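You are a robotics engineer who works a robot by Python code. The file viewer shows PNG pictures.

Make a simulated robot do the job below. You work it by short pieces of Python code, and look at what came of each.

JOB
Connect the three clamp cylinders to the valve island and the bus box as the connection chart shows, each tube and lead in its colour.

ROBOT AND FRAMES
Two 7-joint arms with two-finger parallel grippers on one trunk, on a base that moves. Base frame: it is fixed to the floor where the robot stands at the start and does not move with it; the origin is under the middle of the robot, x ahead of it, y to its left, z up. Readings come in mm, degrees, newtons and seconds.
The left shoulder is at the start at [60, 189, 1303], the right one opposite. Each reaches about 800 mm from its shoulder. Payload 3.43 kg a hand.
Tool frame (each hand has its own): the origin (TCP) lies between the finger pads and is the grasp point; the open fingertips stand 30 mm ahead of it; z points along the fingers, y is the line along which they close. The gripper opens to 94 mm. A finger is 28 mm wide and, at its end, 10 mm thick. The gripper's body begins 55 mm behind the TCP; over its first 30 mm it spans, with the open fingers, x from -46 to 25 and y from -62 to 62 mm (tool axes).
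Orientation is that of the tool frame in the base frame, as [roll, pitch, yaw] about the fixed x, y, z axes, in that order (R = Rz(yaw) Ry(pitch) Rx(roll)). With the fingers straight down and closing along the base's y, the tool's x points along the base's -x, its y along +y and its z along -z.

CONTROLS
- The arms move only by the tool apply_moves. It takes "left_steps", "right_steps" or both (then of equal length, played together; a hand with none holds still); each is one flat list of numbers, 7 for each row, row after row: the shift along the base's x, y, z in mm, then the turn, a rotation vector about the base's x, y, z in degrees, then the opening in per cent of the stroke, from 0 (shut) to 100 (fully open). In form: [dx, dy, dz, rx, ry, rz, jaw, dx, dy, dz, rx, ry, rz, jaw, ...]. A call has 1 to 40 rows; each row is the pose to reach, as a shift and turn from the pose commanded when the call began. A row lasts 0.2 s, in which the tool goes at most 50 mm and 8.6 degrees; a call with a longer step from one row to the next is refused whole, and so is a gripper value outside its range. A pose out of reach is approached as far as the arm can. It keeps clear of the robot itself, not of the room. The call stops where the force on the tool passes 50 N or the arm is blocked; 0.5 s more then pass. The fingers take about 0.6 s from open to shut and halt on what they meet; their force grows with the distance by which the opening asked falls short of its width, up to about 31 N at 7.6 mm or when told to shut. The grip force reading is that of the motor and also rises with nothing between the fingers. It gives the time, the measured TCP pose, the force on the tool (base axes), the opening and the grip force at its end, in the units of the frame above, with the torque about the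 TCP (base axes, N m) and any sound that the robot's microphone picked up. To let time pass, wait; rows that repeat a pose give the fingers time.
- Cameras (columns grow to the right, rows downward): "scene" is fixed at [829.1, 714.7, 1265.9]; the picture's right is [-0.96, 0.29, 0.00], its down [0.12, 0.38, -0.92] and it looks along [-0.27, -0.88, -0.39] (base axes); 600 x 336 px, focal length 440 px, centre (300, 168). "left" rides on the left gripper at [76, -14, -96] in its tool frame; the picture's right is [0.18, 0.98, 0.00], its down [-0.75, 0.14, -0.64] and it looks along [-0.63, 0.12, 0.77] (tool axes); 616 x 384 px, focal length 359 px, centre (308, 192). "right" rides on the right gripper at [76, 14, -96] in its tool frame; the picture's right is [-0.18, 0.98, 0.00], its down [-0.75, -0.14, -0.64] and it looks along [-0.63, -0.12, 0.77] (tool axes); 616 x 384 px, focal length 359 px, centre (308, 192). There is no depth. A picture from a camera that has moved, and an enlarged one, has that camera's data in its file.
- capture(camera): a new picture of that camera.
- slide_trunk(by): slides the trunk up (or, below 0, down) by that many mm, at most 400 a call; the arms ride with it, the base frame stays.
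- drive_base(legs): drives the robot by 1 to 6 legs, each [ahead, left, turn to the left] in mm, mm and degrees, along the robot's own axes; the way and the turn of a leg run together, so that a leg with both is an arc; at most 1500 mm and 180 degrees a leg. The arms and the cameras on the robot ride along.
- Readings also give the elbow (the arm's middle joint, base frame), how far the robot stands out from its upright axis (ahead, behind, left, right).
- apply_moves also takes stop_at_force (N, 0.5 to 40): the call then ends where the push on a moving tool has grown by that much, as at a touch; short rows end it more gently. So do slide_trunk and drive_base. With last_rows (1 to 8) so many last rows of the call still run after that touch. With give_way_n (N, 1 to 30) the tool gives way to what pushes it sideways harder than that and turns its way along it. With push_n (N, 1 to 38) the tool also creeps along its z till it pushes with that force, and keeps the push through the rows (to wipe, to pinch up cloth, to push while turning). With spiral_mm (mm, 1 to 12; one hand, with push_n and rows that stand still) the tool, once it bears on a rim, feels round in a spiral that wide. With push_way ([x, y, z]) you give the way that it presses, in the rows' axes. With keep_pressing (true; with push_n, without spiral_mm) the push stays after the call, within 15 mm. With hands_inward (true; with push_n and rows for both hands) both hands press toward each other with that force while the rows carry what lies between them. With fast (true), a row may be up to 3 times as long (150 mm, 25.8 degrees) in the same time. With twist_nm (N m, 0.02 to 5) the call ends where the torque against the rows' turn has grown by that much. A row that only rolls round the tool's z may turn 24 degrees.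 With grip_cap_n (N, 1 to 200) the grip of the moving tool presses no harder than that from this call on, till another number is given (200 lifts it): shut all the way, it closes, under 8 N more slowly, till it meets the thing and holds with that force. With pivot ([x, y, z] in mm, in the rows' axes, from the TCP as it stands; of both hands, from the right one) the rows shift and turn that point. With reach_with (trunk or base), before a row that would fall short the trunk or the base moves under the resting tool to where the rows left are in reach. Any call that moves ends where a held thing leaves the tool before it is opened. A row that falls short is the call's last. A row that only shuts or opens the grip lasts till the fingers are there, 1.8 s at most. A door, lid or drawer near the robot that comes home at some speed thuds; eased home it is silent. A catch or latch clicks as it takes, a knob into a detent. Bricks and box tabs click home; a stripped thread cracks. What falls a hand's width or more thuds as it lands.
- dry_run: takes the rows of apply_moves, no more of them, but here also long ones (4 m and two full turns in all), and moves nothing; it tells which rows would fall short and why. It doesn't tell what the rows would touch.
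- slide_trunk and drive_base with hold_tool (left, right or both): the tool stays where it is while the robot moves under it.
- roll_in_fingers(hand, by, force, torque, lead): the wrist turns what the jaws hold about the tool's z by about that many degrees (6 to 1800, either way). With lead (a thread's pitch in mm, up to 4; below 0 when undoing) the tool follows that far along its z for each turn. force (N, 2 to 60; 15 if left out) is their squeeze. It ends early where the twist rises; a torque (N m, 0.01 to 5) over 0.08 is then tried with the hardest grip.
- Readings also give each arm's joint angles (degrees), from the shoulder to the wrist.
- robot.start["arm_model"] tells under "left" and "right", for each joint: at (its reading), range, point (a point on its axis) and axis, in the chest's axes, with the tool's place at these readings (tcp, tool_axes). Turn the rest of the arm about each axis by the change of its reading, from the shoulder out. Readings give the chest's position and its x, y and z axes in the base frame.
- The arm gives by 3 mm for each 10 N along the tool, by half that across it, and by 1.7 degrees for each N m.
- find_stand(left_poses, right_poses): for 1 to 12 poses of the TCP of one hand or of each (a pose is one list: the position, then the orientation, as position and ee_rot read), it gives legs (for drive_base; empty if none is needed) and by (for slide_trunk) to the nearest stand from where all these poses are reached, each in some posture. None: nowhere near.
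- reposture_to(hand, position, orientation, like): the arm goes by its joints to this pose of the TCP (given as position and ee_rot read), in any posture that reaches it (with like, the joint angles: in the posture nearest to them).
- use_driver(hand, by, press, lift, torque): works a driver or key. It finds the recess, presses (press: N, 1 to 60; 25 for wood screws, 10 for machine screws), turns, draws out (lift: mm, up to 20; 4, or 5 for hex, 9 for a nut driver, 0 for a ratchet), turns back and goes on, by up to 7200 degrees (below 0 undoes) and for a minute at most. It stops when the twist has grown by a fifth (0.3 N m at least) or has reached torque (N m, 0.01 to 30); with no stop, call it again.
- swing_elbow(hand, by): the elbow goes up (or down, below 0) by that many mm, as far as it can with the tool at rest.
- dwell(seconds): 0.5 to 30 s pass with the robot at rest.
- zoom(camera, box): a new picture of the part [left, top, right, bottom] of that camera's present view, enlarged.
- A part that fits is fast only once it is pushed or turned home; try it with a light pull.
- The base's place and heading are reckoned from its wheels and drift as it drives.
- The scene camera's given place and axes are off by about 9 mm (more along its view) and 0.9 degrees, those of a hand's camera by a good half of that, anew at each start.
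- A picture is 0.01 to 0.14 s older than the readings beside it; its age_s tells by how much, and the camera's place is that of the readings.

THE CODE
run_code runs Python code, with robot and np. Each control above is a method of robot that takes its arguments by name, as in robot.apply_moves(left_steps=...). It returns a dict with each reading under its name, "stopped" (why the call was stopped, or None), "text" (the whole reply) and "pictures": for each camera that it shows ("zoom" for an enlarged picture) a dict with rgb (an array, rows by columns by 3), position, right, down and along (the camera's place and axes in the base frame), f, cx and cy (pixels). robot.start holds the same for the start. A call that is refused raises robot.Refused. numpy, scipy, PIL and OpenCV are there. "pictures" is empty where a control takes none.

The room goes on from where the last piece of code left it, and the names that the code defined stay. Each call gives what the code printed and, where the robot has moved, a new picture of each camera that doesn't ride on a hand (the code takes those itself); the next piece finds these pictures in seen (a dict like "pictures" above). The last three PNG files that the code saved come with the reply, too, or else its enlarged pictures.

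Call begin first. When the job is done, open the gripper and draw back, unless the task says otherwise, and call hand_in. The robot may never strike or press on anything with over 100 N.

Request:
begin()

```text
The code runs in /workdir/runs/start0.
time: 0.0
left_position: [349.5, 7.2, 1033.9]
left_ee_rot: [179.9, 0.0, 180.0]
left_contact_force: [-1.1, 0.2, -0.3]
left_moment: [-0.03, 0.0, -0.02]
left_gripper_width: 93.8
left_grip_force: 0.0
left_joint angles: [-32.0, 24.4, 39.9, 97.5, 0.0, 18.2, 32.0]
left_elbow: [251.0, 69.4, 1484.5]
right_position: [151.7, -434.9, 1127.1]
right_ee_rot: [179.9, 0.0, -180.0]
right_contact_force: [-0.5, 0.6, -0.3]
right_moment: [0.0, -0.01, 0.01]
right_gripper_width: 94.0
right_grip_force: 0.0
right_joint angles: [69.6, 5.9, 27.5, 125.6, 0.0, 20.9, -69.6]
right_elbow: [103.9, -313.2, 1573.7]
trunk travel left (down, up): [-875.0, 115.0]
robot x, y, heading: [2.1, -2.8, -0.0]
stands out: [403.0, 230.0, 278.0, 498.0]
chest position: [0.9, -2.0, 1303.4]
chest axes: [[1.0, 0.0, -0.0007], [0.0, 1.0, 0.0013], [0.0007, -0.0013, 1.0]]
at 0 s; pictures: scene
```

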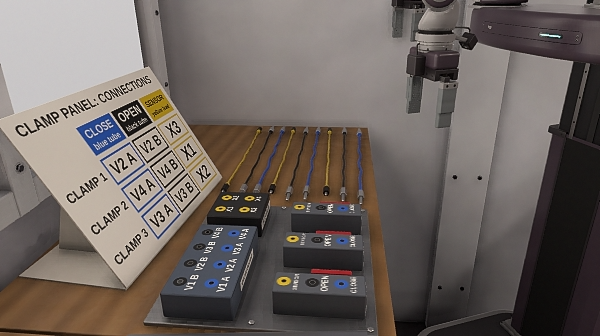

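```python
from PIL import Image
import json
def save(p,name):
    Image.fromarray(p['rgb']).save(name)
print({k:v for k,v in robot.start.items() if k not in('pictures','text')})
z=robot.zoom(camera='scene',box=[0,60,240,300]);save(z['pictures']['zoom'],'a.png')
z=robot.zoom(camera='scene',box=[140,180,400,336]);save(z['pictures']['zoom'],'b.png')
z=robot.zoom(camera='scene',box=[200,110,390,220]);save(z['pictures']['zoom'],'c.png')
print({k:v for k,v in z['pictures']['zoom'].items() if k!='rgb'}, z['pictures']['zoom']['rgb'].shape)
```

```text
{'stopped': None, 'time': 0.0, 'left_position': [349.5, 7.2, 1033.9], 'left_ee_rot': [179.9, 0.0, 180.0], 'left_contact_force': [-1.1, 0.2, -0.3], 'left_moment': [-0.03, 0.0, -0.02], 'left_gripper_width': 93.8, 'left_grip_force': 0.0, 'left_joint angles': [-32.0, 24.4, 39.9, 97.5, 0.0, 18.2, 32.0], 'left_elbow': [251.0, 69.4, 1484.5], 'right_position': [151.7, -434.9, 1127.1], 'right_ee_rot': [179.9, 0.0, -180.0], 'right_contact_force': [-0.5, 0.6, -0.3], 'right_moment': [0.0, -0.01, 0.01], 'right_gripper_width': 94.0, 'right_grip_force': 0.0, 'right_joint angles': [69.6, 5.9, 27.5, 125.6, 0.0, 20.9, -69.6], 'right_elbow': [103.9, -313.2, 1573.7], 'trunk travel left (down, up)': [-875.0, 115.0], 'robot x, y, heading': [2.1, -2.8, -0.0], 'stands out': [403.0, 230.0, 278.0, 498.0], 'chest position': [0.9, -2.0, 1303.4], 'chest axes': [[1.0, 0.0, -0.0007], [0.0, 1.0, 0.0013], [0.0007, -0.0013, 1.0]], 'arm_model': {'left': {'at': [-32.0, 24.41, 39.9, 97.5, 0.03, 18.18, 31.97], 'range': [[-129.0, 129.0], [-18.0, 155.0], [-26.0, 95.0], [2.0, 147.0], [-164.0, 164.0], [-115.0, 55.0], [-172.0, 172.0]], 'point': [[59.2, 190.4, -99.8], [59.1, 190.5, 0.2], [114.6, 155.9, 144.8], [248.7, 72.2, 182.6], [299.6, 40.3, 111.3], [348.4, 9.6, -63.4],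 [348.5, 9.5, -133.4]], 'axis': [[-0.0007, 0.0013, 1.0], [0.5299, 0.8481, -0.0007], [0.5299, 0.8481, -0.0007], [0.5299, 0.8481, -0.0007], [-0.2655, 0.1667, 0.9496], [0.5295, 0.8483, -0.0009], [-0.0008, 0.0015, 1.0]], 'slides': [False, False, False, False, False, False, False], 'tcp': [348.6, 9.3, -268.4], 'tool_axes': [[-1.0, 0.0001, -0.0008], [0.0001, 1.0, -0.0015], [0.0008, -0.0015, -1.0]]}, 'right': {'at': [69.56, 5.88, 27.53, 125.65, -0.01, 20.92, -69.56], 'range': [[-129.0, 129.0], [-18.0, 155.0], [-26.0, 95.0], [2.0, 147.0], [-164.0, 164.0], [-115.0, 55.0], [-172.0, 172.0]], 'point': [[59.2, -187.3, -99.3], [59.1, -187.2, 0.7], [64.7, -202.2, 158.6], [105.2, -311.1, 272.2], [127.4, -370.6, 203.9], [150.4, -432.4, 32.2], [150.5, -432.5, -37.8]], 'axis': [[0.0007, -0.0013, -1.0], [0.9371, 0.3492, 0.0002], [0.9371, 0.3492, 0.0002], [0.9371, 0.3492, 0.0002], [0.1254, -0.336, -0.9335], [0.937, 0.3494, 0.0001], [0.0007, -0.0016, -1.0]], 'slides': [False, False, False, False, False, False, False], 'tcp': [150.6, -432.7, -172.8], 'tool_axes': [[-1.0, -0.0001, -0.0007], [-0.0001, 1.0, -0.0016], [0.0007, -0.0016, -1.0]]}}}
{'position': array([ 829.1,  714.7, 1265.9]), 'right': array([-0.9557,  0.2943,  0.    ]), 'down': array([ 0.1158,  0.3761, -0.9193]), 'along': array([-0.2705, -0.8786, -0.3936]), 'f': 1343.8, 'cx': 315.3, 'cy': 177.2, 'age_s': 0.034} (336, 600, 3)
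at 0 s; pictures: a.png, b.png, c.png
```

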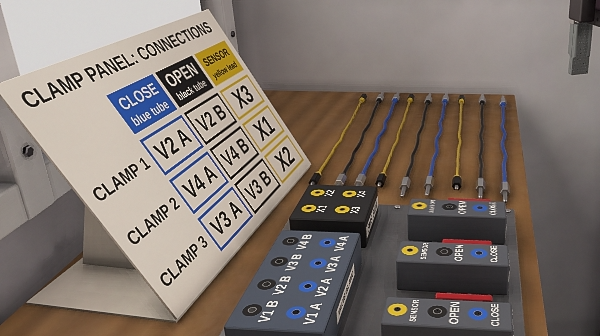

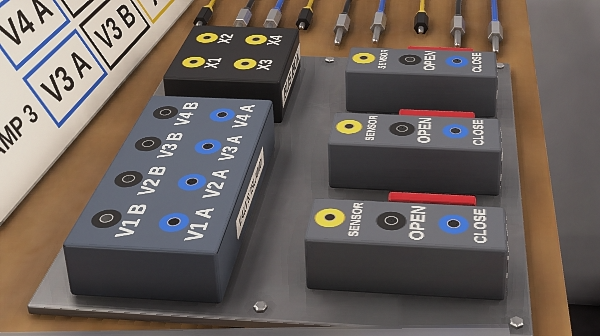

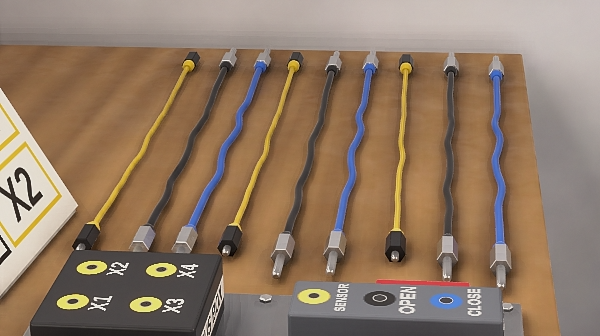

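```python
L=robot.capture(camera='left')['pictures']['left'];save(L,'a.png')
R=robot.capture(camera='right')['pictures']['right'];save(R,'b.png')
z=robot.zoom(camera='scene',box=[60,80,230,260]);save(z['pictures']['zoom'],'c.png')
for p in (L,R): print({k:v for k,v in p.items() if k!='rgb'})
```

```text
{'position': array([ 273.8,   -7.7, 1129.1]), 'right': array([-0.1849,  0.9827,  0.0016]), 'down': array([0.7535, 0.1407, 0.6422]), 'along': array([ 0.6309,  0.12  , -0.7665]), 'f': 359.1, 'cx': 308.0, 'cy': 192.0, 'age_s': 0.044}
{'position': array([  75.1, -421.2, 1223.8]), 'right': array([0.1827, 0.9831, 0.0023]), 'down': array([ 0.7537, -0.1416,  0.6418]), 'along': array([ 0.6313, -0.1155, -0.7668]), 'f': 359.1, 'cx': 308.0, 'cy': 192.0, 'age_s': 0.049}
at 0 s; pictures: a.png, b.png, c.png
```

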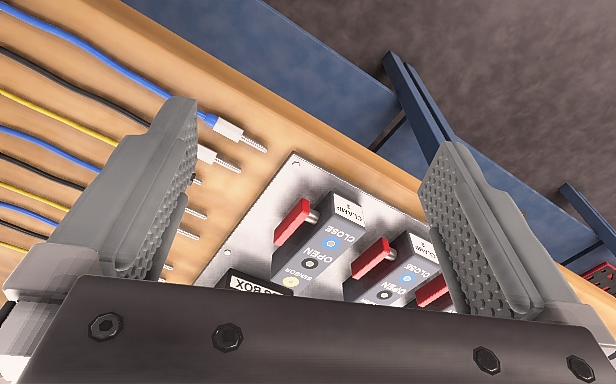

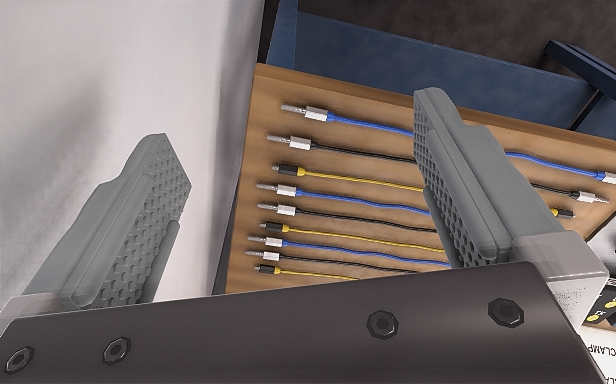

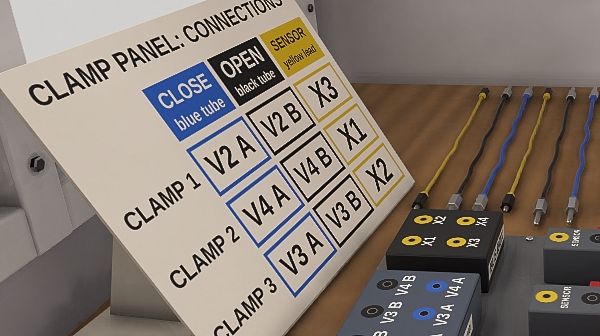

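```python
from scipy.spatial.transform import Rotation as Rot
import cv2
def ray(p,u,v):
    d=np.array(p['along'])+np.array(p['right'])*(u-p['cx'])/p['f']+np.array(p['down'])*(v-p['cy'])/p['f']
    return np.array(p['position'],float), d/np.linalg.norm(d)
def tri(*rays):
    A=np.zeros((3,3));b=np.zeros(3)
    for o,d in rays:
        M=np.eye(3)-np.outer(d,d);A+=M;b+=M@o
    x=np.linalg.solve(A,b)
    return x,[float(np.linalg.norm(np.cross(x-o,d))) for o,d in rays]
def onz(p,u,v,z):
    o,d=ray(p,u,v);return o+d*(z-o[2])/d[2]
def proj(p,X):
    r=np.array(X)-p['position'];zz=r@p['along']
    return np.array([p['cx']+p['f']*(r@p['right'])/zz,p['cy']+p['f']*(r@p['down'])/zz])
np.set_printoptions(precision=1,suppress=True,linewidth=160)
S=robot.capture(camera='scene')['pictures']['scene']
print(tri(ray(L,332,243),ray(S,339,206.5)))
print(tri(ray(L,406,278),ray(S,339,241.5)))
print(tri(ray(L,265,150),ray(S,360,203)))
print(tri(ray(R,283,107),ray(S,359,128)))
print(tri(ray(R,255,268),ray(S,261,127)))
```

```text
(array([548.1,  64. , 882.8]), [8.01539552732098, 8.015395527320935])
(array([589.9, 162.9, 879.5]), [4.818865216252042, 4.818865216252039])
(array([471.4, -15.2, 841.1]), [4.4029782615788084, 4.402978261578883])
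(array([ 263.2, -486.3,  837.6]), [3.2309315592706933, 3.2309315592707812])
(array([ 552.2, -603.1,  832.1]), [2.2010921425550407, 2.201092142554981])
at 0 s; pictures: none, as the robot has not moved
```

```python
state={'r':robot.start}
jaw={'left':100,'right':100}
def upd(r):
    state['r']=r
    if r.get('stopped'): print('STOPPED:',r['stopped'])
    return r
def pose(h):
    r=state['r']
    return np.array(r[h+'_position'],float),Rot.from_euler('xyz',r[h+'_ee_rot'],degrees=True)
def rows_to(h,P,Rr,j=None,step=40,astep=7,start=None,pivot=None):
    p0,R0=pose(h) if start is None else start
    dp=np.array(P,float)-p0; rv=(Rr*R0.inv()).as_rotvec(degrees=True)
    n=int(max(1,np.ceil(np.linalg.norm(dp)/step),np.ceil(np.linalg.norm(rv)/astep)))
    j=jaw[h] if j is None else j
    return [list(dp*(i+1)/n)+list(rv*(i+1)/n)+[j] for i in range(n)]
def flat(rows): return [float(x) for r in rows for x in r]
def info(h):
    r=state['r']
    print(h,'t',r['time'],'p',r[h+'_position'],'rot',r[h+'_ee_rot'],'F',r[h+'_contact_force'],'M',r[h+'_moment'],'w',r[h+'_gripper_width'],'g',r[h+'_grip_force'],'q',r[h+'_joint angles'])
def move(h,P,Rr=None,j=None,step=40,astep=7,quiet=False,**kw):
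    if Rr is None: Rr=pose(h)[1]
    if j is not None: jaw[h]=j
    rows=rows_to(h,P,Rr,j,step,astep)
    assert len(rows)<=40,len(rows)
    r=upd(robot.apply_moves(**{h+'_steps':flat(rows)},**kw))
    if not quiet: info(h)
    return r
def dry(h,P,Rr):
    return robot.dry_run(**{h+'_steps':flat(rows_to(h,P,Rr))})['text']
def toolR(az,tilt):
    # camera looks toward azimuth az when fingers are down; tilt>0 leans fingers toward az
    return Rot.from_euler('z',az,degrees=True)*Rot.from_euler('y',-tilt,degrees=True)*Rot.from_euler('xyz',[180,0,180],degrees=True)
print(toolR(0,20).as_matrix())
print(dry('left',[560,100,1100],toolR(-24,-20)))
```

```text
[[-0.9  0.   0.3]
 [ 0.   1.   0. ]
 [-0.3  0.  -0.9]]
left hand would fall short: row 4, 5, 6 (row 4: joint 6 at its end (1 is at the shoulder); short by 5.0 mm and 1.0 degrees; no clear posture reaches the last pose from here; it does with the base 200.0 mm ahead and 0.0 to the left; it does with the tool turned by [10.0, -27.0, -7.0] degrees about the base axes; with reach_with the robot looks for a place from which the rows are in reach)
at 0 s; pictures: scene
```

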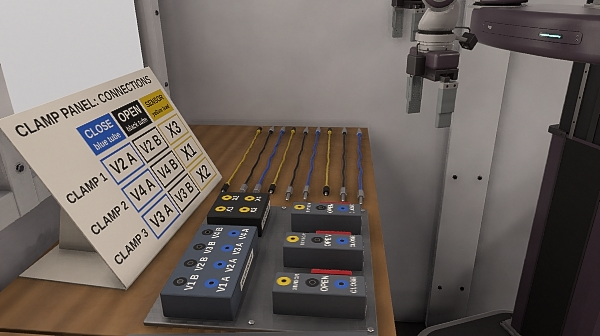

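```python
np.set_printoptions(precision=2,suppress=True,linewidth=160)
pics={}
def cap(h,name,f=None):
    p=robot.capture(camera=h)['pictures'][h]
    if h!='scene':
        p['tcp'],p['R']=pose(h);p['hand']=h
    pics[name]=p
    if f: save(p,f)
    return p
L['tcp'],L['R']=pose('left');R['tcp'],R['R']=pose('right');pics['L0']=L;pics['R0']=R;pics['S0']=S
print(dry('left',[500,170,1060],toolR(-24,0)))
move('left',[500,170,1060],toolR(-24,0))
cap('left','L1','a.png');
```

```text
every row is in reach
left t 2.2 p [501.5, 170.5, 1059.8] rot [179.9, -0.2, 156.2] F [0.7, 0.0, -0.5] M [0.01, 0.02, 0.01] w 93.8 g 0.1 q [-2.3, 36.9, 28.6, 78.7, -0.1, 35.9, -21.4]
at 2 s; pictures: scene, a.png
```

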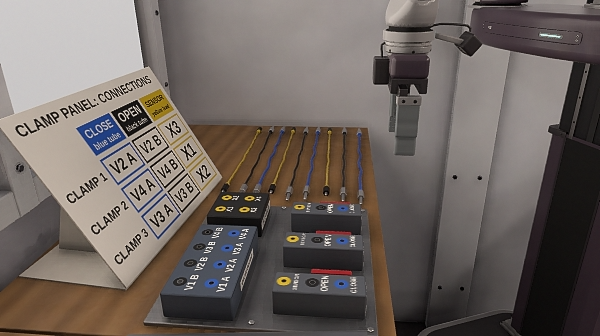

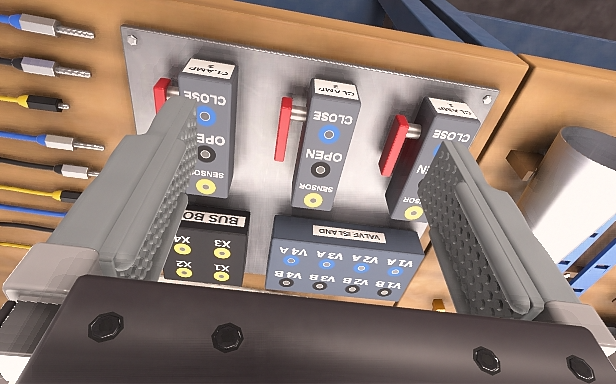

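```python
def zoom(h,box,f,rot=False):
    p=robot.zoom(camera=h,box=[int(b) for b in box])['pictures']['zoom']
    if h!='scene':
        p['tcp'],p['R']=pose(h);p['hand']=h
    im=Image.fromarray(p['rgb'])
    if rot: im=im.rotate(180)
    if f: im.save(f)
    return p
zoom('left',[150,40,290,127],'a.png',True)
zoom('left',[270,60,410,147],'b.png',True)
zoom('left',[380,75,520,162],'c.png',True);
```

```text
at 2 s; pictures: a.png, b.png, c.png
```

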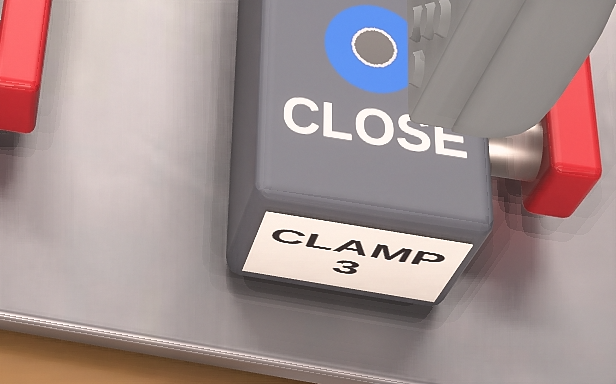

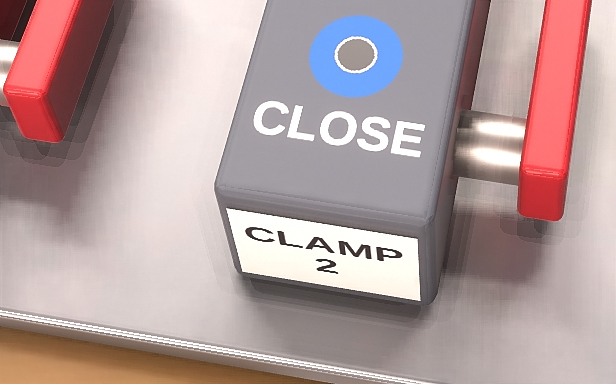

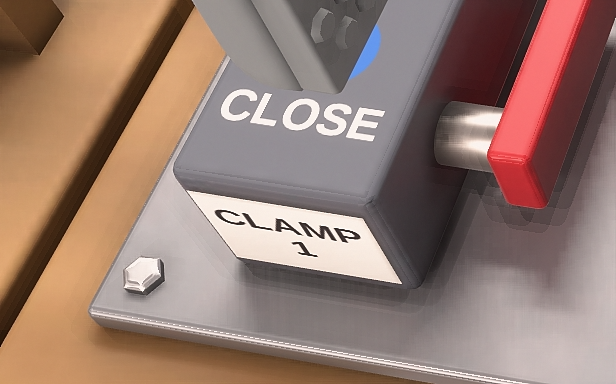

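```python
print(tri(ray(pics['L0'],332,243),ray(pics['L1'],205,116)))
print(tri(ray(pics['L0'],406,278),ray(pics['L1'],329.5,134.5)))
print(tri(ray(pics['L0'],265,150),ray(pics['L1'],94,36)))
print(dry('left',[540,20,1060],toolR(-24,0)))
move('left',[540,20,1060],toolR(-24,0))
cap('left','L2','a.png');
print(dry('right',[330,-300,1100],toolR(-24,0)))
move('right',[330,-300,1100],toolR(-24,0))
cap('right','R1','b.png');
```

```text
(array([548.91,  69.15, 874.8 ]), [1.5252572207839998, 1.5252572207841164])
(array([594.35, 169.43, 871.79]), [0.6275194146701785, 0.6275194146702093])
(array([476.14, -13.26, 828.89]), [0.891956717525849, 0.8919567175258032])
every row is in reach
left t 3.6 p [536.8, 19.2, 1060.3] rot [-179.8, 0.0, 155.9] F [-0.3, 0.8, -0.1] M [-0.01, 0.0, -0.02] w 93.8 g 0.1 q [-19.4, 50.0, 20.3, 62.7, 0.3, 46.8, -5.0]
every row is in reach
right t 5.4 p [329.2, -301.4, 1097.9] rot [-179.8, 0.1, 156.1] F [0.1, -0.5, -0.3] M [0.02, 0.02, 0.02] w 94.0 g 0.0 q [22.4, 13.5, 29.5, 118.6, -0.7, 18.2, 2.2]
at 5 s; pictures: scene, a.png, b.png
```

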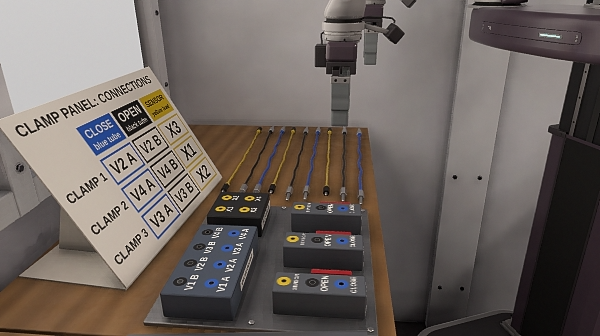

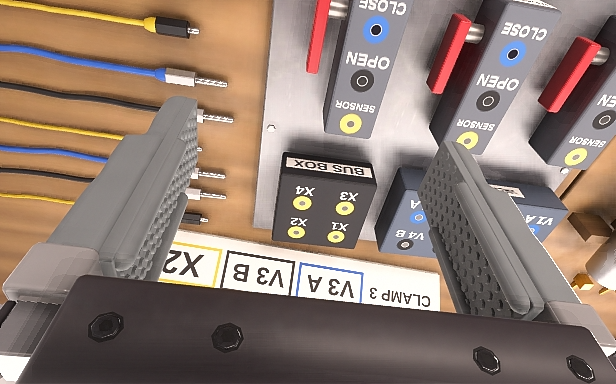

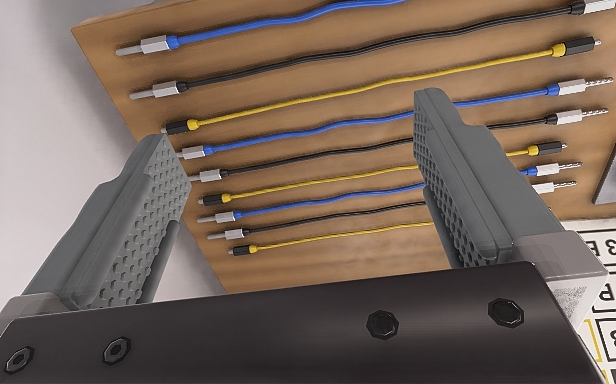

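```python
L1,L2,R1=pics['L1'],pics['L2'],pics['R1']
az0=-24.4
Bm=Rot.from_euler('z',az0,degrees=True).as_matrix()
def tb(X): return Bm.T@np.array(X)
for n,a,b in [('3C',(205,116),(376,29.5)),('3O',(207,155),(362,81)),('3S',(206,187),(350.5,124)),('2C',(329.5,134.5),(513,53)),('2O',(321.5,170),(488,101)),('X4',(183.5,249),(302,203)),('X3',(222,253),(344.5,208)),('X2',(185,271),(297,232)),('X1',(221,275),(336,236))]:
    x,e=tri(ray(L1,*a),ray(L2,*b));print(n,x,tb(x),np.round(e,1))
for n,a in [('1S',(413,213)),('2S',(314,200)),('V4A',(291,261)),('V3A',(327,265)),('V2A',(361,268)),('V1A',(394,271)),('V4B',(287,282)),('V3B',(320,286)),('V2B',(353,289)),('V1B',(384,292))]:
    x=onz(L1,*a,872);print(n,x,tb(x))
for a in [(116,52),(129,96),(161,130),(175,155),(189,178),(195,201),(197,220),(209,238),(228,252)]:
    x=onz(R1,*a,829);print(x,tb(x))
for a in [(199,31),(227,83),(233,120),(225,198),(208,220)]:
    x=onz(L2,*a,829);print(x,tb(x))
for a in [(72,27),(224,289)]:
    x=onz(R1,*a,820);print('edge',x,tb(x))
for a in [(200,239),(438,275)]:
    x=onz(L2,*a,822);print('chart',x,tb(x))
zoom('left',[130,0,260,100],'a.png')
zoom('right',[100,20,220,140],'b.png');
```

```text
3C [550.07  67.44 873.71] [473.08 288.65 873.71] [0.6 0.6]
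3O [588.65  51.88 871.98] [514.64 290.42 871.98] [1.2 1.2]
3S [624.25  36.09 873.67] [553.58 290.75 873.67] [0.6 0.6]
2C [592.56 169.02 873.98] [469.81 398.71 873.98] [0.9 0.9]
2O [630.71 153.74 872.69] [510.87 400.56 872.69] [0.9 0.9]
X4 [707.69 -29.51 871.3 ] [656.67 265.48 871.3 ] [0.8 0.8]
X3 [723.01  13.5  873.55] [652.86 310.97 873.55] [0.5 0.5]
X2 [746.96 -45.72 872.33] [699.13 266.94 872.33] [0.3 0.3]
X1 [762.37  -3.43 874.18] [695.69 311.82 874.18] [0. 0.]
1S [711.63 238.32 872.  ] [549.62 511.01 872.  ]
2S [668.61 138.11 872.  ] [551.84 401.97 872.  ]
V4A [758.97  88.97 872.  ] [654.43 394.56 872.  ]
V3A [776.77 130.39 872.  ] [653.53 439.63 872.  ]
V2A [792.42 170.6  872.  ] [651.16 482.72 872.  ]
V1A [808.05 210.31 872.  ] [649.   525.33 872.  ]
V4B [798.77  72.94 872.  ] [697.29 396.4  872.  ]
V3B [817.24 112.9  872.  ] [697.61 440.42 872.  ]
V2B [833.95 154.19 872.  ] [695.77 484.93 872.  ]
V1B [850.35 193.66 872.  ] [694.4  527.65 872.  ]
[ 257.76 -486.79  829.  ] [ 435.83 -336.82  829.  ]
[ 295.47 -515.29  829.  ] [ 481.94 -347.21  829.  ]
[ 343.75 -519.71  829.  ] [ 527.74 -331.28  829.  ]
[ 377.16 -533.04  829.  ] [ 563.67 -329.62  829.  ]
[ 412.06 -545.45  829.  ] [ 600.58 -326.5   829.  ]
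[ 444.65 -568.24  829.  ] [ 639.67 -333.8   829.  ]
[ 472.02 -592.55  829.  ] [ 674.65 -344.63  829.  ]
[ 509.04 -605.33  829.  ] [ 713.64 -340.97  829.  ]
[ 548.84 -603.71  829.  ] [ 749.22 -323.06  829.  ]
[528.65 -77.25 829.  ] [513.34 148.04 829.  ]
[578.32 -71.25 829.  ] [556.1  174.02 829.  ]
[616.61 -80.05 829.  ] [594.61 181.82 829.  ]
[ 713.42 -127.94  829.  ] [702.55 178.2  829.  ]
[ 743.14 -163.12  829.  ] [744.15 158.45 829.  ]
edge [ 217.75 -507.61  820.  ] [ 408.   -372.32  820.  ]
edge [ 626.08 -686.63  820.  ] [ 853.82 -366.67  820.  ]
chart [ 780.33 -192.85  822.  ] [790.3  146.73 822.  ]
chart [937.79 122.75 822.  ] [803.32 499.19 822.  ]
at 5 s; pictures: a.png, b.png
```

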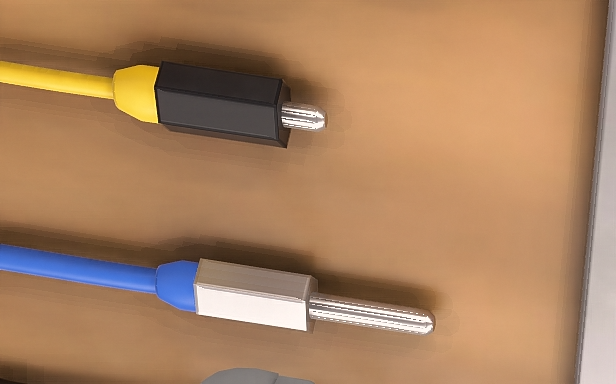

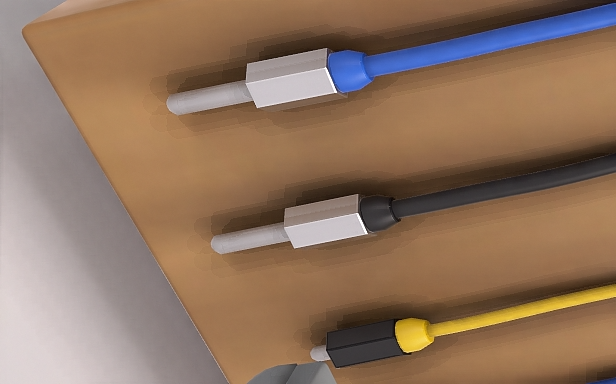

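```python
from scipy.optimize import least_squares
AM=robot.start['arm_model']
def rodr(a,t):
    K=np.array([[0,-a[2],a[1]],[a[2],0,-a[0]],[-a[1],a[0],0]])
    return np.eye(3)+np.sin(t)*K+(1-np.cos(t))*K@K
MM={h:dict(at=np.array(AM[h]['at']),rng=np.array(AM[h]['range']),pt=np.array(AM[h]['point']),ax=np.array([np.array(a)/np.linalg.norm(a) for a in AM[h]['axis']]),tcp=np.array(AM[h]['tcp']),R=np.array(AM[h]['tool_axes']).T) for h in AM}
def fk(h,q,full=False):
    m=MM[h];Rr=np.eye(3);t=np.zeros(3);pts=[];axs=[]
    for i in range(7):
        pts.append(Rr@m['pt'][i]+t);axs.append(Rr@m['ax'][i])
        Ri=rodr(m['ax'][i],np.radians(q[i]-m['at'][i]))
        t=t+Rr@(m['pt'][i]-Ri@m['pt'][i]);Rr=Rr@Ri
    if full: return Rr@m['tcp']+t,Rr@m['R'],np.array(pts),np.array(axs)
    return Rr@m['tcp']+t,Rr@m['R']
def ik1(h,P,Rm,q0,it=60,marg=3):
    m=MM[h];q=np.array(q0,float);lo=m['rng'][:,0]+marg;hi=m['rng'][:,1]-marg
    for k in range(it):
        p,Rr,pts,axs=fk(h,q,True)
        e=np.r_[P-p,200*Rot.from_matrix(Rm@Rr.T).as_rotvec()]
        if np.linalg.norm(e)<0.3: break
        J=np.vstack([np.cross(axs,p-pts).T,200*axs.T])
        if np.linalg.norm(e)>100: e=e*100/np.linalg.norm(e)
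        w=np.ones(7)
        for _ in range(3):
            Jw=J*w
            dq=np.degrees(w*(Jw.T@np.linalg.solve(Jw@Jw.T+100*np.eye(6),e)))
            bad=((q<=lo+1e-6)&(dq<0))|((q>=hi-1e-6)&(dq>0))
            if not bad.any(): break
            w[bad]=0
        q=np.clip(q+dq,lo,hi)
    p,Rr=fk(h,q)
    return q,np.linalg.norm(np.r_[P-p,200*Rot.from_matrix(Rm@Rr.T).as_rotvec()])
r=state['r']
for h in ('left','right'):
    p,Rr=fk(h,r[h+'_joint angles']);print(p+np.array(r['chest position']),r[h+'_position'],Rot.from_matrix(Rr).as_euler('xyz',degrees=True),r[h+'_ee_rot'])
print(r['text'])
zoom('scene',[290,0,430,140],'a.png');
```

```text
[ 535.79   20.88 1061.82] [536.5, 18.9, 1060.4] [-179.74    0.19  155.7 ] [-179.7, 0.2, 155.7]
[ 329.01 -299.11 1100.15] [329.2, -301.4, 1097.9] [-179.73    0.27  156.06] [-179.8, 0.1, 156.1]
time: 5.4
left_position: [536.5, 18.9, 1060.4]
left_ee_rot: [-179.7, 0.2, 155.7]
left_contact_force: [-0.1, 0.0, 0.4]
left_moment: [0.01, 0.02, 0.02]
left_gripper_width: 93.8
left_grip_force: 0.0
left_joint angles: [-19.5, 49.8, 20.5, 63.0, 0.3, 46.6, -5.0]
left_elbow: [326.2, 94.0, 1427.2]
right_position: [329.2, -301.4, 1097.9]
right_ee_rot: [-179.8, 0.1, 156.1]
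right_contact_force: [0.1, -0.5, -0.3]
right_moment: [0.02, 0.02, 0.02]
right_gripper_width: 94.0
right_grip_force: 0.0
right_joint angles: [22.4, 13.5, 29.5, 118.6, -0.7, 18.2, 2.2]
right_elbow: [218.5, -257.3, 1551.5]
right joints allow a turn about the tool's z of: [170.0, -170.0]
trunk travel left (down, up): [-875.0, 115.0]
robot x, y, heading: [2.1, -2.8, -0.0]
stands out: [588.0, 230.0, 271.0, 364.0]
chest position: [2.2, -0.5, 1303.0]
chest axes: [[1.0, 0.0, -0.0017], [0.0, 1.0, 0.0009], [0.0017, -0.0009, 1.0]]
at 5 s; pictures: a.png
```

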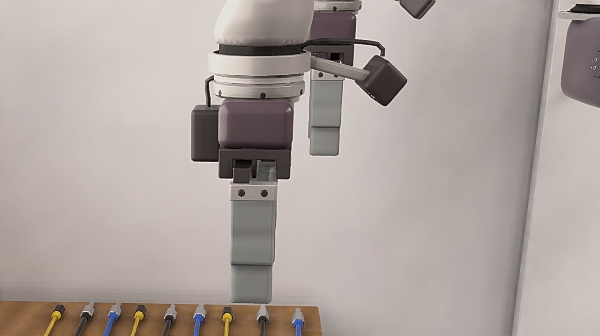

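```python
import time
def graspR(a,b,th=45,camcable=True):
    # a: pin direction, b: direction of the table at pickup (perp. to a). returns tool matrix
    t=np.radians(th);a=np.array(a,float);b=np.array(b,float)
    z=np.sin(t)*a+np.cos(t)*b
    x=-np.cos(t)*a+np.sin(t)*b
    if not camcable:x=-x
    return np.column_stack([x,np.cross(z,x),z])
def dirv(az): return np.array([np.cos(np.radians(az)),np.sin(np.radians(az)),0])
DOWN=np.array([0,0,-1.])
def bestik(h,P,Rm,n=6,seed=0):
    rs=np.random.RandomState(seed);best=(None,1e9)
    for k in range(n):
        m=MM[h];q0=m['at'].copy()
        q0[0]=np.degrees(np.arctan2(P[1]-m['pt'][0][1],P[0]-59))*(1 if h=='left' else -1)
        q0[1:4]=[45,30,60];q0[4]=rs.uniform(-150,150);q0[5]=rs.uniform(-80,20);q0[6]=rs.uniform(-150,150)
        q,e=ik1(h,P,Rm,q0,40)
        if e<best[1]:best=(q,e)
        if e<0.5:break
    return best
def test(ub,vb,zc,cc=True,th=45):
    C=np.array([ub,vb,zc]);out=[]
    T=[('left','pickN',(436,135,828),dirv(90),DOWN),('left','pickF',(750,135,828),dirv(90),DOWN),
       ('right','pickN',(436,-295,828),dirv(-90),DOWN),('right','pickF',(750,-295,828),dirv(-90),DOWN),
       ('left','X2',(698,267,895),DOWN,dirv(-90)),('left','V2B',(698,484,895),DOWN,dirv(-90)),
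       ('right','3C',(470,290,895),DOWN,dirv(30)),('right','1C',(470,510,895),DOWN,dirv(30)),('right','1S',(552,510,895),DOWN,dirv(30))]
    for h,n,P,a,b in T:
        Rm=graspR(a,b,th,cc);q,e=bestik(h,np.array(P)-Rm[:,2]*25-C,Rm)
        print(h,n,np.round(q),round(e,1))
t=time.time()
test(130,180,1200);print(time.time()-t)
```

```text
left pickN [-58.  81.  -1.  74. 156. -68. -14.] 0.0
left pickF [ -40.   97.  -23.   73.  -69.   52. -169.] 158.5
right pickN [ 27.  49.  44.  94.  57. -48.   9.] 0.1
right pickF [ 13. 106. -11.  25. 129. -59. -76.] 17.2
left X2 [   7.   84.  -17.   75. -126.  -60. -134.] 0.0
left V2B [  29.  104.  -12.   20. -142.  -93. -125.] 1.6
right 3C [-57.   2.  92.  73.  36. -34. 169.] 0.5
right 1C [-72.  49.  44.  52.  86. -28. 127.] 0.1
right 1S [-63.  57.  36.  47.  89. -23. 116.] 0.0
0.4199709892272949
at 5 s; pictures: none, as the robot has not moved
```

```python
def onu(p,px,py,u):
    o,d=ray(p,px,py);o=tb(o);d=tb(d);return o+d*(u-o[0])/d[0]
for px in [(172,0),(385,88)]: print('shelf edge',onu(pics['L0'],*px,430),onu(pics['L0'],*px,460))
for px in [(297,13),(560,95)]: print('shelf edge R',onu(pics['R0'],*px,430),onu(pics['R0'],*px,460))
print('leg foot',tb(onz(pics['L0'],390,55,0)),tb(onz(pics['R0'],548,45,0)),tb(onz(pics['L0'],565,187,0)))
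print('wall foot',tb(onz(pics['R0'],265,0,0)),tb(onz(pics['R0'],212,290,0)))
print('bench corner',tb(onz(L1,527,55,820)),tb(onz(L1,477,165,820)),tb(onz(L1,270,0,820)))
print('can',tb(onz(L1,560,250,820)),tb(onz(L1,520,215,820)))
move('left',[430,330,1100],toolR(10,10))
cap('left','L3','a.png');
move('right',[300,-250,1100],toolR(120,0),astep=8)
cap('right','R2','b.png');
```

```text
shelf edge [430.    29.71 644.5 ] [460.    16.8  562.58]
shelf edge [430.   443.55 360.74] [460.   500.59 230.86]
shelf edge R [ 430.   -327.21  435.59] [ 460.   -323.15  309.55]
shelf edge R [430.   231.04 528.34] [460.   324.36 417.13]
leg foot [424.73 540.68   0.  ] [429.87 516.19   0.  ] [ 405.91 1490.84    0.  ]
wall foot [ 521.35 -416.67    0.  ] [2081.4  -464.41    0.  ]
bench corner [384.19 569.01 820.  ] [508.2 584.7 820. ] [384.5 330.1 820. ]
can [621.49 771.91 820.  ] [570.51 677.91 820.  ]
left t 7.7 p [429.1, 333.6, 1099.6] rot [-179.7, 9.9, -169.9] F [-0.7, 0.0, -0.2] M [-0.02, 0.0, -0.03] w 93.8 g 0.0 q [22.6, 17.5, 36.2, 96.5, 7.1, 20.3, -19.0]
right t 12.3 p [299.7, -251.3, 1102.0] rot [-179.9, 0.1, -60.0] F [0.7, -0.1, 0.4] M [0.05, 0.03, -0.01] w 94.0 g 0.0 q [14.8, 7.5, 31.7, 126.9, 0.7, 14.0, -135.6]
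at 12 s; pictures: scene, a.png, b.png
```

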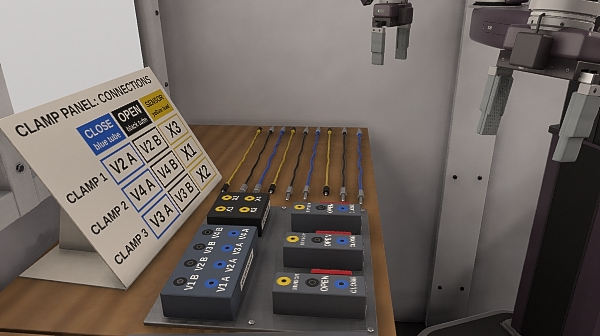

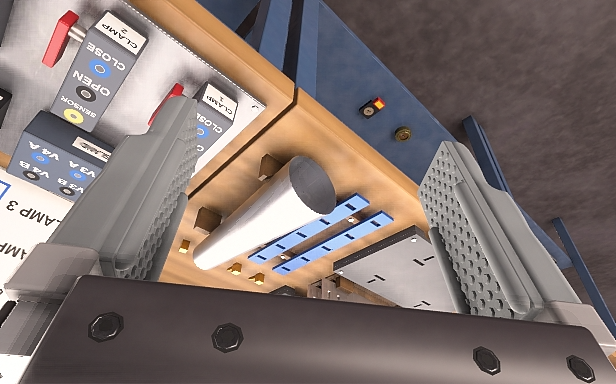

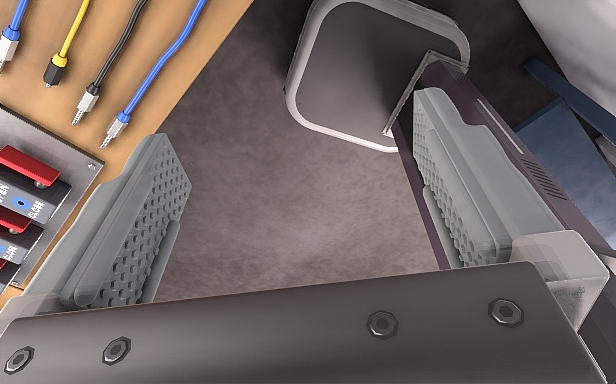

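```python
for zz in (100,200): print([onz(pics['R2'],*a,zz) for a in [(288,100),(305,20),(385,152),(470,45)]])
test(160,120,1100);print()
test(160,-50,1150);print()
test(160,380,1250);print()
```

```text
[array([211.61, 197.35, 100.  ]), array([239.6 , -52.91, 100.  ]), array([-184.14,  274.04,  100.  ]), array([-245.79, -151.47,  100.  ])]
[array([222.08, 149.92, 200.  ]), array([247.52, -77.57, 200.  ]), array([-137.66,  219.63,  200.  ]), array([-193.7 , -167.15,  200.  ])]
left pickN [-57.  55.   6. 101. 154. -61. -11.] 0.0
left pickF [ -33.  111.  -18.    5.  144. -107.  -59.] 55.9
right pickN [ 17.  25.  46. 117.  66. -48.  10.] 0.1
right pickF [  7.  85. -22.  70. 123. -56. -59.] 0.0
left X2 [  14.   70.  -23.   92. -131.  -65. -135.] 0.0
left V2B [ 33.  67. -23.  95.  42.  52.  34.] 83.4
right 3C [-68.  -2.  68.  89.  64. -29. 149.] 0.1
right 1C [-78.  49.  26.  56. 112. -34. 101.] 0.0
right 1S [-69.  58.  17.  53. 117. -30.  89.] 0.0

left pickN [-38.  46.  31. 111. 121. -41.   9.] 0.0
left pickF [-18.  98. -19.  48. 136. -75. -52.] 0.0
right pickN [-26.  41.  39. 112. 103. -41.  18.] 0.1
right pickF [-11.  92. -16.  58. 131. -67. -50.] 0.1
left X2 [ 29.  73. -23.  93.  45.  52.  32.] 63.3
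left V2B [ 45.  80. -23.  74.  35.  52.  31.] 127.5
right 3C [-76.  42.  42.  59.  95. -31. 121.] 0.1
right 1C [ -80.   86.    0.   40.  -42.   34. -109.] 157.9
right 1S [ -74.   92.  -23.   48.  -32.   37. -116.] 136.5

left pickN [-69.  97. -23.  70. -17.  52. 169.] 106.0
left pickF [-47.  96. -23.  76. -33.  52. 149.] 263.4
right pickN [ 56.  69.  30.  69.  43. -35. -12.] 0.3
right pickF [ 31.  89.  -7.  65. -57.  29. 109.] 165.7
left X2 [-16.  68.  37.  32.  64.  49.  59.] 0.0
left V2B [   9.   80.   -1.   71. -123.  -56. -143.] 0.0
right 3C [ -8.  28.  80. 102. -16. -73. 169.] 0.3
right 1C [ -65.   17.   91.   63. -139.   38.   -8.] 0.0
right 1S [-51.  23.  88.  53.  30. -31. 169.] 0.1
at 12 s; pictures: none, as the robot has not moved
```

```python
print(onz(pics['R2'],527,62,0),onz(pics['R2'],520,125,150))
az0=-22.7
Bm=Rot.from_euler('z',az0,degrees=True).as_matrix();BR=Rot.from_matrix(Bm)
def fb(X): return Bm@np.array(X,float)
move('right',[330,-200,1100],toolR(0,0),astep=8)
move('left',[330,200,1100],toolR(0,0),astep=8)
def basepose():
    x,y,hd=state['r']['robot x, y, heading'];b=tb([x,y,0]);return b[0],b[1],hd-az0
def drive_to(u,v,hd=0):
    x,y,h0=state['r']['robot x, y, heading']
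    d=Rot.from_euler('z',-h0,degrees=True).apply(fb([u,v,0])-np.array([x,y,0]))
    r=upd(robot.drive_base(legs=[[float(d[0]),float(d[1]),float(hd+az0-h0)]]))
    print('base',np.round(basepose(),1),r['stands out'],r['chest position'])
    return r
r=upd(robot.drive_base(legs=[[40,0,0],[0,0,az0]]));print(basepose())
drive_to(60,380);
drive_to(160,380);
```

```text
[-511.18 -152.74    0.  ] [-531.28    2.56  150.  ]
right t 15.7 p [330.5, -198.6, 1099.7] rot [-179.9, -0.5, 179.8] F [-0.4, 0.4, -0.7] M [-0.02, -0.02, -0.03] w 94.0 g 0.0 q [2.0, 10.6, 30.9, 122.1, -0.4, 16.9, -1.4]
left t 17.9 p [332.0, 197.5, 1099.5] rot [179.9, -0.1, -179.7] F [0.4, -0.4, -0.8] M [-0.02, -0.01, 0.02] w 93.8 g 0.0 q [1.8, 4.5, 40.6, 115.9, -0.4, 19.0, -1.2]
(np.float64(36.04889387301424), np.float64(20.065822946795794), -0.40000000000000213)
base [ 56.7 384.9  -0.3] [378.0, 251.0, 261.0, 259.0] [204.5, 331.5, 1302.1]
base [163.2 375.4  -0.1] [377.0, 259.0, 260.0, 261.0] [298.6, 285.7, 1301.6]
at 25 s; pictures: scene
```

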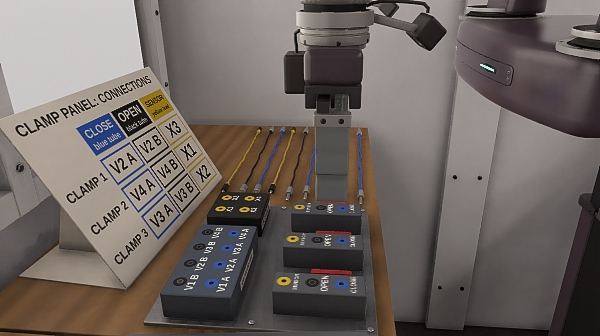

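```python
def bpose(h):
    p,Rr=pose(h);return tb(p),BR.inv()*Rr
def binfo(h):
    r=state['r'];p,Rr=bpose(h)
    print(h,'t',r['time'],'p',np.round(p,1),'z',np.round(Rr.as_matrix()[:,2],3),'F',np.round(tb(r[h+'_contact_force']),1),'M',np.round(tb(r[h+'_moment']),2),'w',r[h+'_gripper_width'],'g',r[h+'_grip_force'],'q',np.round(r[h+'_joint angles']))
def bmove(h,P,Rr=None,quiet=False,**kw):
    r=move(h,fb(P),None if Rr is None else BR*Rr,quiet=True,**kw)
    if not quiet: binfo(h)
    return r
def bdry(h,P,Rr): return dry(h,fb(P),BR*Rr)
# camera in bench frame, with calibration (dp in tool mm, rotvec in tool frame)
CAL={'left':np.zeros(6),'right':np.zeros(6)}
def bcam(p,cal=None):
    c=dict(p)
    M=np.column_stack([p['right'],p['down'],p['along']]);pos=np.array(p['position'],float)
    if 'hand' in p:
        k=CAL[p['hand']] if cal is None else cal
        Rm=p['R'].as_matrix()
        pos=pos+Rm@k[:3];M=Rm@Rot.from_rotvec(k[3:],degrees=True).as_matrix()@Rm.T@M
    elif 'scene' in CAL:
        k=CAL['scene'] if cal is None else cal
        pos=pos+k[:3];M=Rot.from_rotvec(k[3:],degrees=True).as_matrix()@M
    M=Bm.T@M;c['position']=Bm.T@pos;c['right'],c['down'],c['along']=M.T
    return c
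def projN(c,X):
    r=np.asarray(X,float)-c['position'];zz=r@c['along']
    return np.stack([c['cx']+c['f']*(r@c['right'])/zz,c['cy']+c['f']*(r@c['down'])/zz],-1)
def ortho(c,u0,u1,v0,v1,z,res=0.5):
    # top view: up = +u, left = +v
    us=np.arange(u1,u0,-res);vs=np.arange(v1,v0,-res)
    U,V=np.meshgrid(us,vs,indexing='ij');px=projN(c,np.stack([U,V,np.full_like(U,z)],-1)).astype(np.float32)
    return cv2.remap(c['rgb'],px[...,0]-0.5,px[...,1]-0.5,cv2.INTER_CUBIC)
SK={}
for n,a,b in [('3C',(205,116),(376,29.5)),('3O',(207,155),(362,81)),('3S',(206,187),(350.5,124)),('2C',(329.5,134.5),(513,53)),('2O',(321.5,170),(488,101)),('X4',(183.5,249),(302,203)),('X3',(222,253),(344.5,208)),('X2',(185,271),(297,232)),('X1',(221,275),(336,236))]:
    SK[n]=tb(tri(ray(L1,*a),ray(L2,*b))[0])
for n,a in [('1S',(413,213)),('2S',(314,200)),('V4A',(291,261)),('V3A',(327,265)),('V2A',(361,268)),('V1A',(394,271)),('V4B',(287,282)),('V3B',(320,286)),('V2B',(353,289)),('V1B',(384,292))]:
    SK[n]=tb(onz(L1,*a,873))
SK['1O']=SK['1S']-[40,0,0];SK['1C']=SK['1S']-[80,0,0]
for n in sorted(SK):print(n,SK[n])
bmove('right',[480,150,1080],toolR(0,0))
bmove('left',[600,440,1020],toolR(0,-20))
p=cap('left','L4','a.png')
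Image.fromarray(ortho(bcam(p),440,740,220,560,873)).save('b.png')
```

```text
1C [483.67 493.93 873.  ]
1O [523.67 493.93 873.  ]
1S [563.67 493.93 873.  ]
2C [481.43 384.6  873.98]
2O [522.52 385.23 872.69]
2S [562.66 385.26 873.  ]
3C [481.43 274.49 873.71]
3O [523.03 275.03 871.98]
3S [561.97 274.2  873.67]
V1A [663.08 505.26 873.  ]
V1B [708.37 506.22 873.  ]
V2A [663.98 462.74 873.  ]
V2B [708.47 463.63 873.  ]
V3A [665.06 419.75 873.  ]
V3B [708.99 419.24 873.  ]
V4A [664.63 374.84 873.  ]
V4B [707.38 375.4  873.  ]
X1 [704.64 291.04 874.18]
X2 [706.74 246.08 872.33]
X3 [661.79 291.47 873.55]
X4 [664.26 245.88 871.3 ]
right t 26.0 p [ 479.7  150.4 1080.4] z [-0.  0. -1.] F [-0.2  0.1  0.2] M [-0.02  0.05  0.01] w 94.0 g 0.0 q [  8.  12.  34. 123.   0.  12.  -8.]
left t 28.1 p [ 602.3  438.2 1018.7] z [-0.34 -0.   -0.94] F [-0.2 -0.1 -1. ] M [-0.01  0.01  0.01] w 93.8 g 0.1 q [-16.  49.  25.  71.   7.  54.  11.]
at 28 s; pictures: scene, a.png, b.png
```

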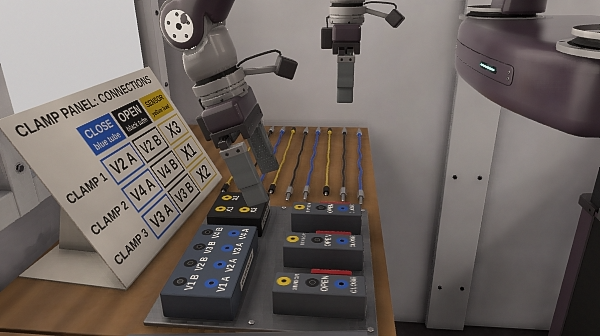

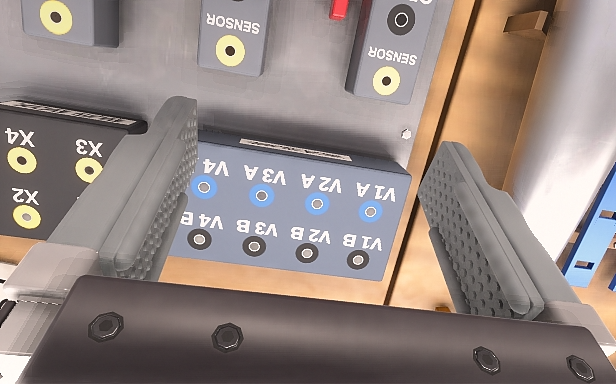

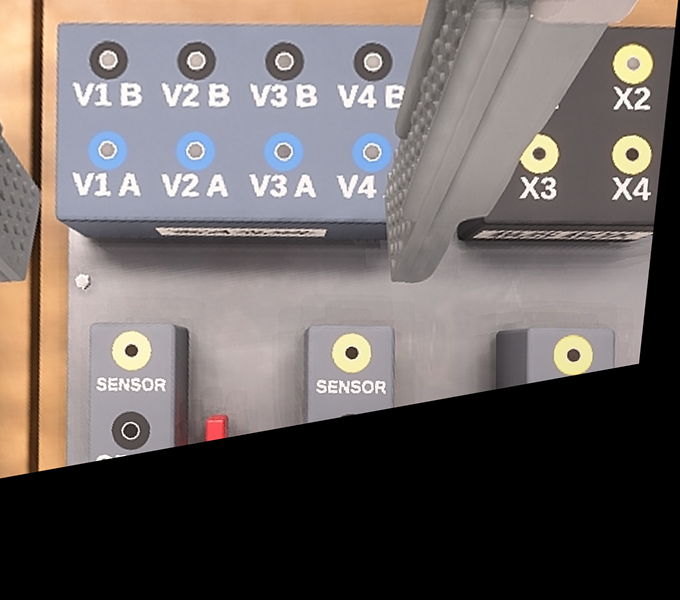

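```python
from scipy import ndimage as ndi
def findring(c,X,win=12,res=0.25,R0=9.6):
    h=win+14
    px=projN(c,np.array([X+[a,b,0] for a in(-11,11) for b in(-11,11)]))
    H,W=c['rgb'].shape[:2]
    if px.min()<0 or px[:,0].max()>W or px[:,1].max()>H or (X-c['position'])@c['along']<30: return None
    im=ortho(c,X[0]-h,X[0]+h,X[1]-h,X[1]+h,X[2],res).astype(np.float32)
    n=int(13/res);yy,xx=np.mgrid[-n:n+1,-n:n+1]*res;rr=np.hypot(xx,yy)
    def ms(k):
        k=(k/k.sum()).astype(np.float32);m=cv2.filter2D(im,-1,k);v=cv2.filter2D(im*im,-1,k)-m*m
        return m,np.sqrt(np.maximum(v.sum(-1),0))
    mi,si=ms(((rr>5.8)&(rr<R0-0.8))*1.);mo,so=ms(((rr>R0+0.8)&(rr<R0+2.2))*1.)
    sc=np.linalg.norm(mi-mo,axis=-1)/(si+0.5*so+8)
    m=int(14/res);s=sc[m:-m,m:-m];i,j=np.unravel_index(s.argmax(),s.shape);best=s[i,j];i+=m;j+=m
    if best<1.2: return None
    dcol=mi[i,j]-mo[i,j];dcol/=np.linalg.norm(dcol);g=im@dcol
    g=ndi.gaussian_filter(g,1.5)
    an=np.arange(48)*2*np.pi/48;rs=np.arange(R0-2,R0+2,0.1)/res
    pr=ndi.map_coordinates(g,[i+np.outer(np.sin(an),rs),j+np.outer(np.cos(an),rs)],order=1)
    d=np.maximum(-np.diff(pr,axis=1),0)**3;re=(d*(rs[1:]+rs[:-1])/2).sum(1)/(d.sum(1)+1e-9)
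    A=np.c_[np.sin(an),np.cos(an),np.ones(48)];w=np.ones(48)
    for _ in range(4):
        k=np.linalg.lstsq(A*w[:,None],re*w,rcond=None)[0];e=re-A@k;w=1/(1+(e*res/0.3)**2)
    rms=np.sqrt(np.mean(e**2))*res
    if rms>0.45: return None
    P=np.array([X[0]+h-(i+k[0])*res,X[1]+h-(j+k[1])*res,X[2]])
    return dict(P=P,px=projN(c,P),score=best,r=k[2]*res,rms=rms)
def detect(p,win=12,show=False):
    c=bcam(p);o={}
    for n,X in SK.items():
        d=findring(c,X,win)
        if d:
            o[n]=d
            if show: print(n,d['P']-X,round(d['score'],1),round(d['r'],2),round(d['rms'],2))
    return o
d=detect(pics['L4'],show=True)
views=['L4']
for k,(P,az,tl) in enumerate([([480,440,1020],0,-10),([500,360,1050],-10,0),([600,470,1020],-90,0),([620,360,1000],-70,-20),([580,330,1030],70,0),([600,400,1000],90,-30),([620,420,1050],150,0)]):
    t=bdry('left',P,toolR(az,tl));print(k,t[:100])
    if t.startswith('every'):
        bmove('left',P,toolR(az,tl),astep=8);robot.dwell(seconds=0.5);upd(robot.dwell(seconds=0.5));cap('left','Lc%d'%k);views.append('Lc%d'%k);print(list(detect(pics['Lc%d'%k])))
```

```text
X4 [-0.77 -2.74  0.  ] 9.7 9.76 0.07
X2 [ 1.81 -2.79  0.  ] 10.4 9.78 0.09
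1S [1.2  0.49 0.  ] 7.1 9.65 0.07
2S [ 1.05 -0.91  0.  ] 7.2 9.67 0.08
V4A [-0.73 -0.62  0.  ] 3.9 9.72 0.15
V3A [-0.82 -1.39  0.  ] 4.2 9.7 0.08
V2A [ 0.64 -0.3   0.  ] 4.0 9.7 0.07
V1A [1.89 1.11 0.  ] 4.0 9.66 0.06
V4B [ 1.74 -1.65  0.  ] 6.3 9.62 0.08
V3B [ 0.42 -1.35  0.  ] 6.6 9.61 0.08
V2B [ 1.22 -1.7   0.  ] 6.2 9.59 0.06
V1B [ 1.67 -0.32  0.  ] 6.3 9.56 0.08
0 every row is in reach
left t 29.4 p [ 477.   442.4 1020.6] z [-0.17  0.   -0.98] F [-0.6  0.7  0.3] M [0.01 0.01 0.02] w 93.8 g 0.0 q [-23.  24.  42. 102.  10.  22.  13.]
['3C', '3O', '3S', '2C', '2O', '1S', '2S', 'V4A', 'V3A', 'V2A', 'V1A', '1O', '1C']
1 every row is in reach
left t 31.9 p [ 497.2  360.9 1051.8] z [ 0. -0. -1.] F [-0.4  0.9 -0.4] M [0.03 0.02 0.01] w 93.8 g 0.0 q [-37.  22.  38. 100.   0.  20.  26.]
['3O', '2O', 'X3', 'X2', 'X1', '1S', '2S', 'V4A', 'V3A', 'V2A', 'V4B', 'V3B', 'V2B', '1O']
2 every row is in reach
left t 36.3 p [ 601.5  467.9 1018.2] z [ 0.  0. -1.] F [0.1 0.1 0.1] M [-0.02  0.02  0.02] w 93.8 g 0.2 q [-14.  34.  35.  87.  -0.  23. -75.]
['3O', '3S', 'X4', 'X3', 'X2', 'X1', '2S', 'V4A', 'V3A', 'V2A', 'V4B', 'V3B', 'V2B']
3 every row is in reach
left t 39.0 p [ 620.1  358.7 1001.7] z [-0.12  0.32 -0.94] F [ 0.2 -0.  -0.3] M [ 0.    0.   -0.01] w 93.8 g 0.0 q [-33.  64.  10.  67. -14.  55. -27.]
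['3C', 'X4', 'X3', 'X1', '2S', 'V4A', 'V3A', 'V4B', 'V3B', 'V2B']
4 every row is in reach
left t 44.0 p [ 579.2  330.  1029.7] z [-0.  0. -1.] F [-0.9 -0.  -0.8] M [-0.01 -0.   -0.03] w 93.8 g 0.0 q [-34.  45.  18.  89.  -0.  28. 104.]
['2C', '2O', '1S', '2S', 'V4A', 'V3A', 'V2A', 'V1A', 'V2B', 'V1B', '1O']
5 every row is in reach
left t 46.6 p [ 600.5  400.7 1000. ] z [-0.   -0.5  -0.87] F [-0.4 -0.1 -0.1] M [ 0.05 -0.01 -0.01] w 93.8 g 0.0 q [-10.  39.  41.  82.  68.  32.  36.]
['2O', '1S', '2S', 'V4A', 'V2A', 'V4B', '1O', '1C']
6 every row is in reach
left t 49.8 p [ 619.5  419.6 1051.4] z [ 0. -0. -1.] F [-0.1 -0.5  0.1] M [ 0.03  0.04 -0.01] w 93.8 g 0.2 q [-20.  50.   1. 102.   0.  27. 170.]
['3C', '3O', '3S', '2C', '2O', '1S', '2S', '1O', '1C']
at 51 s; pictures: scene
```

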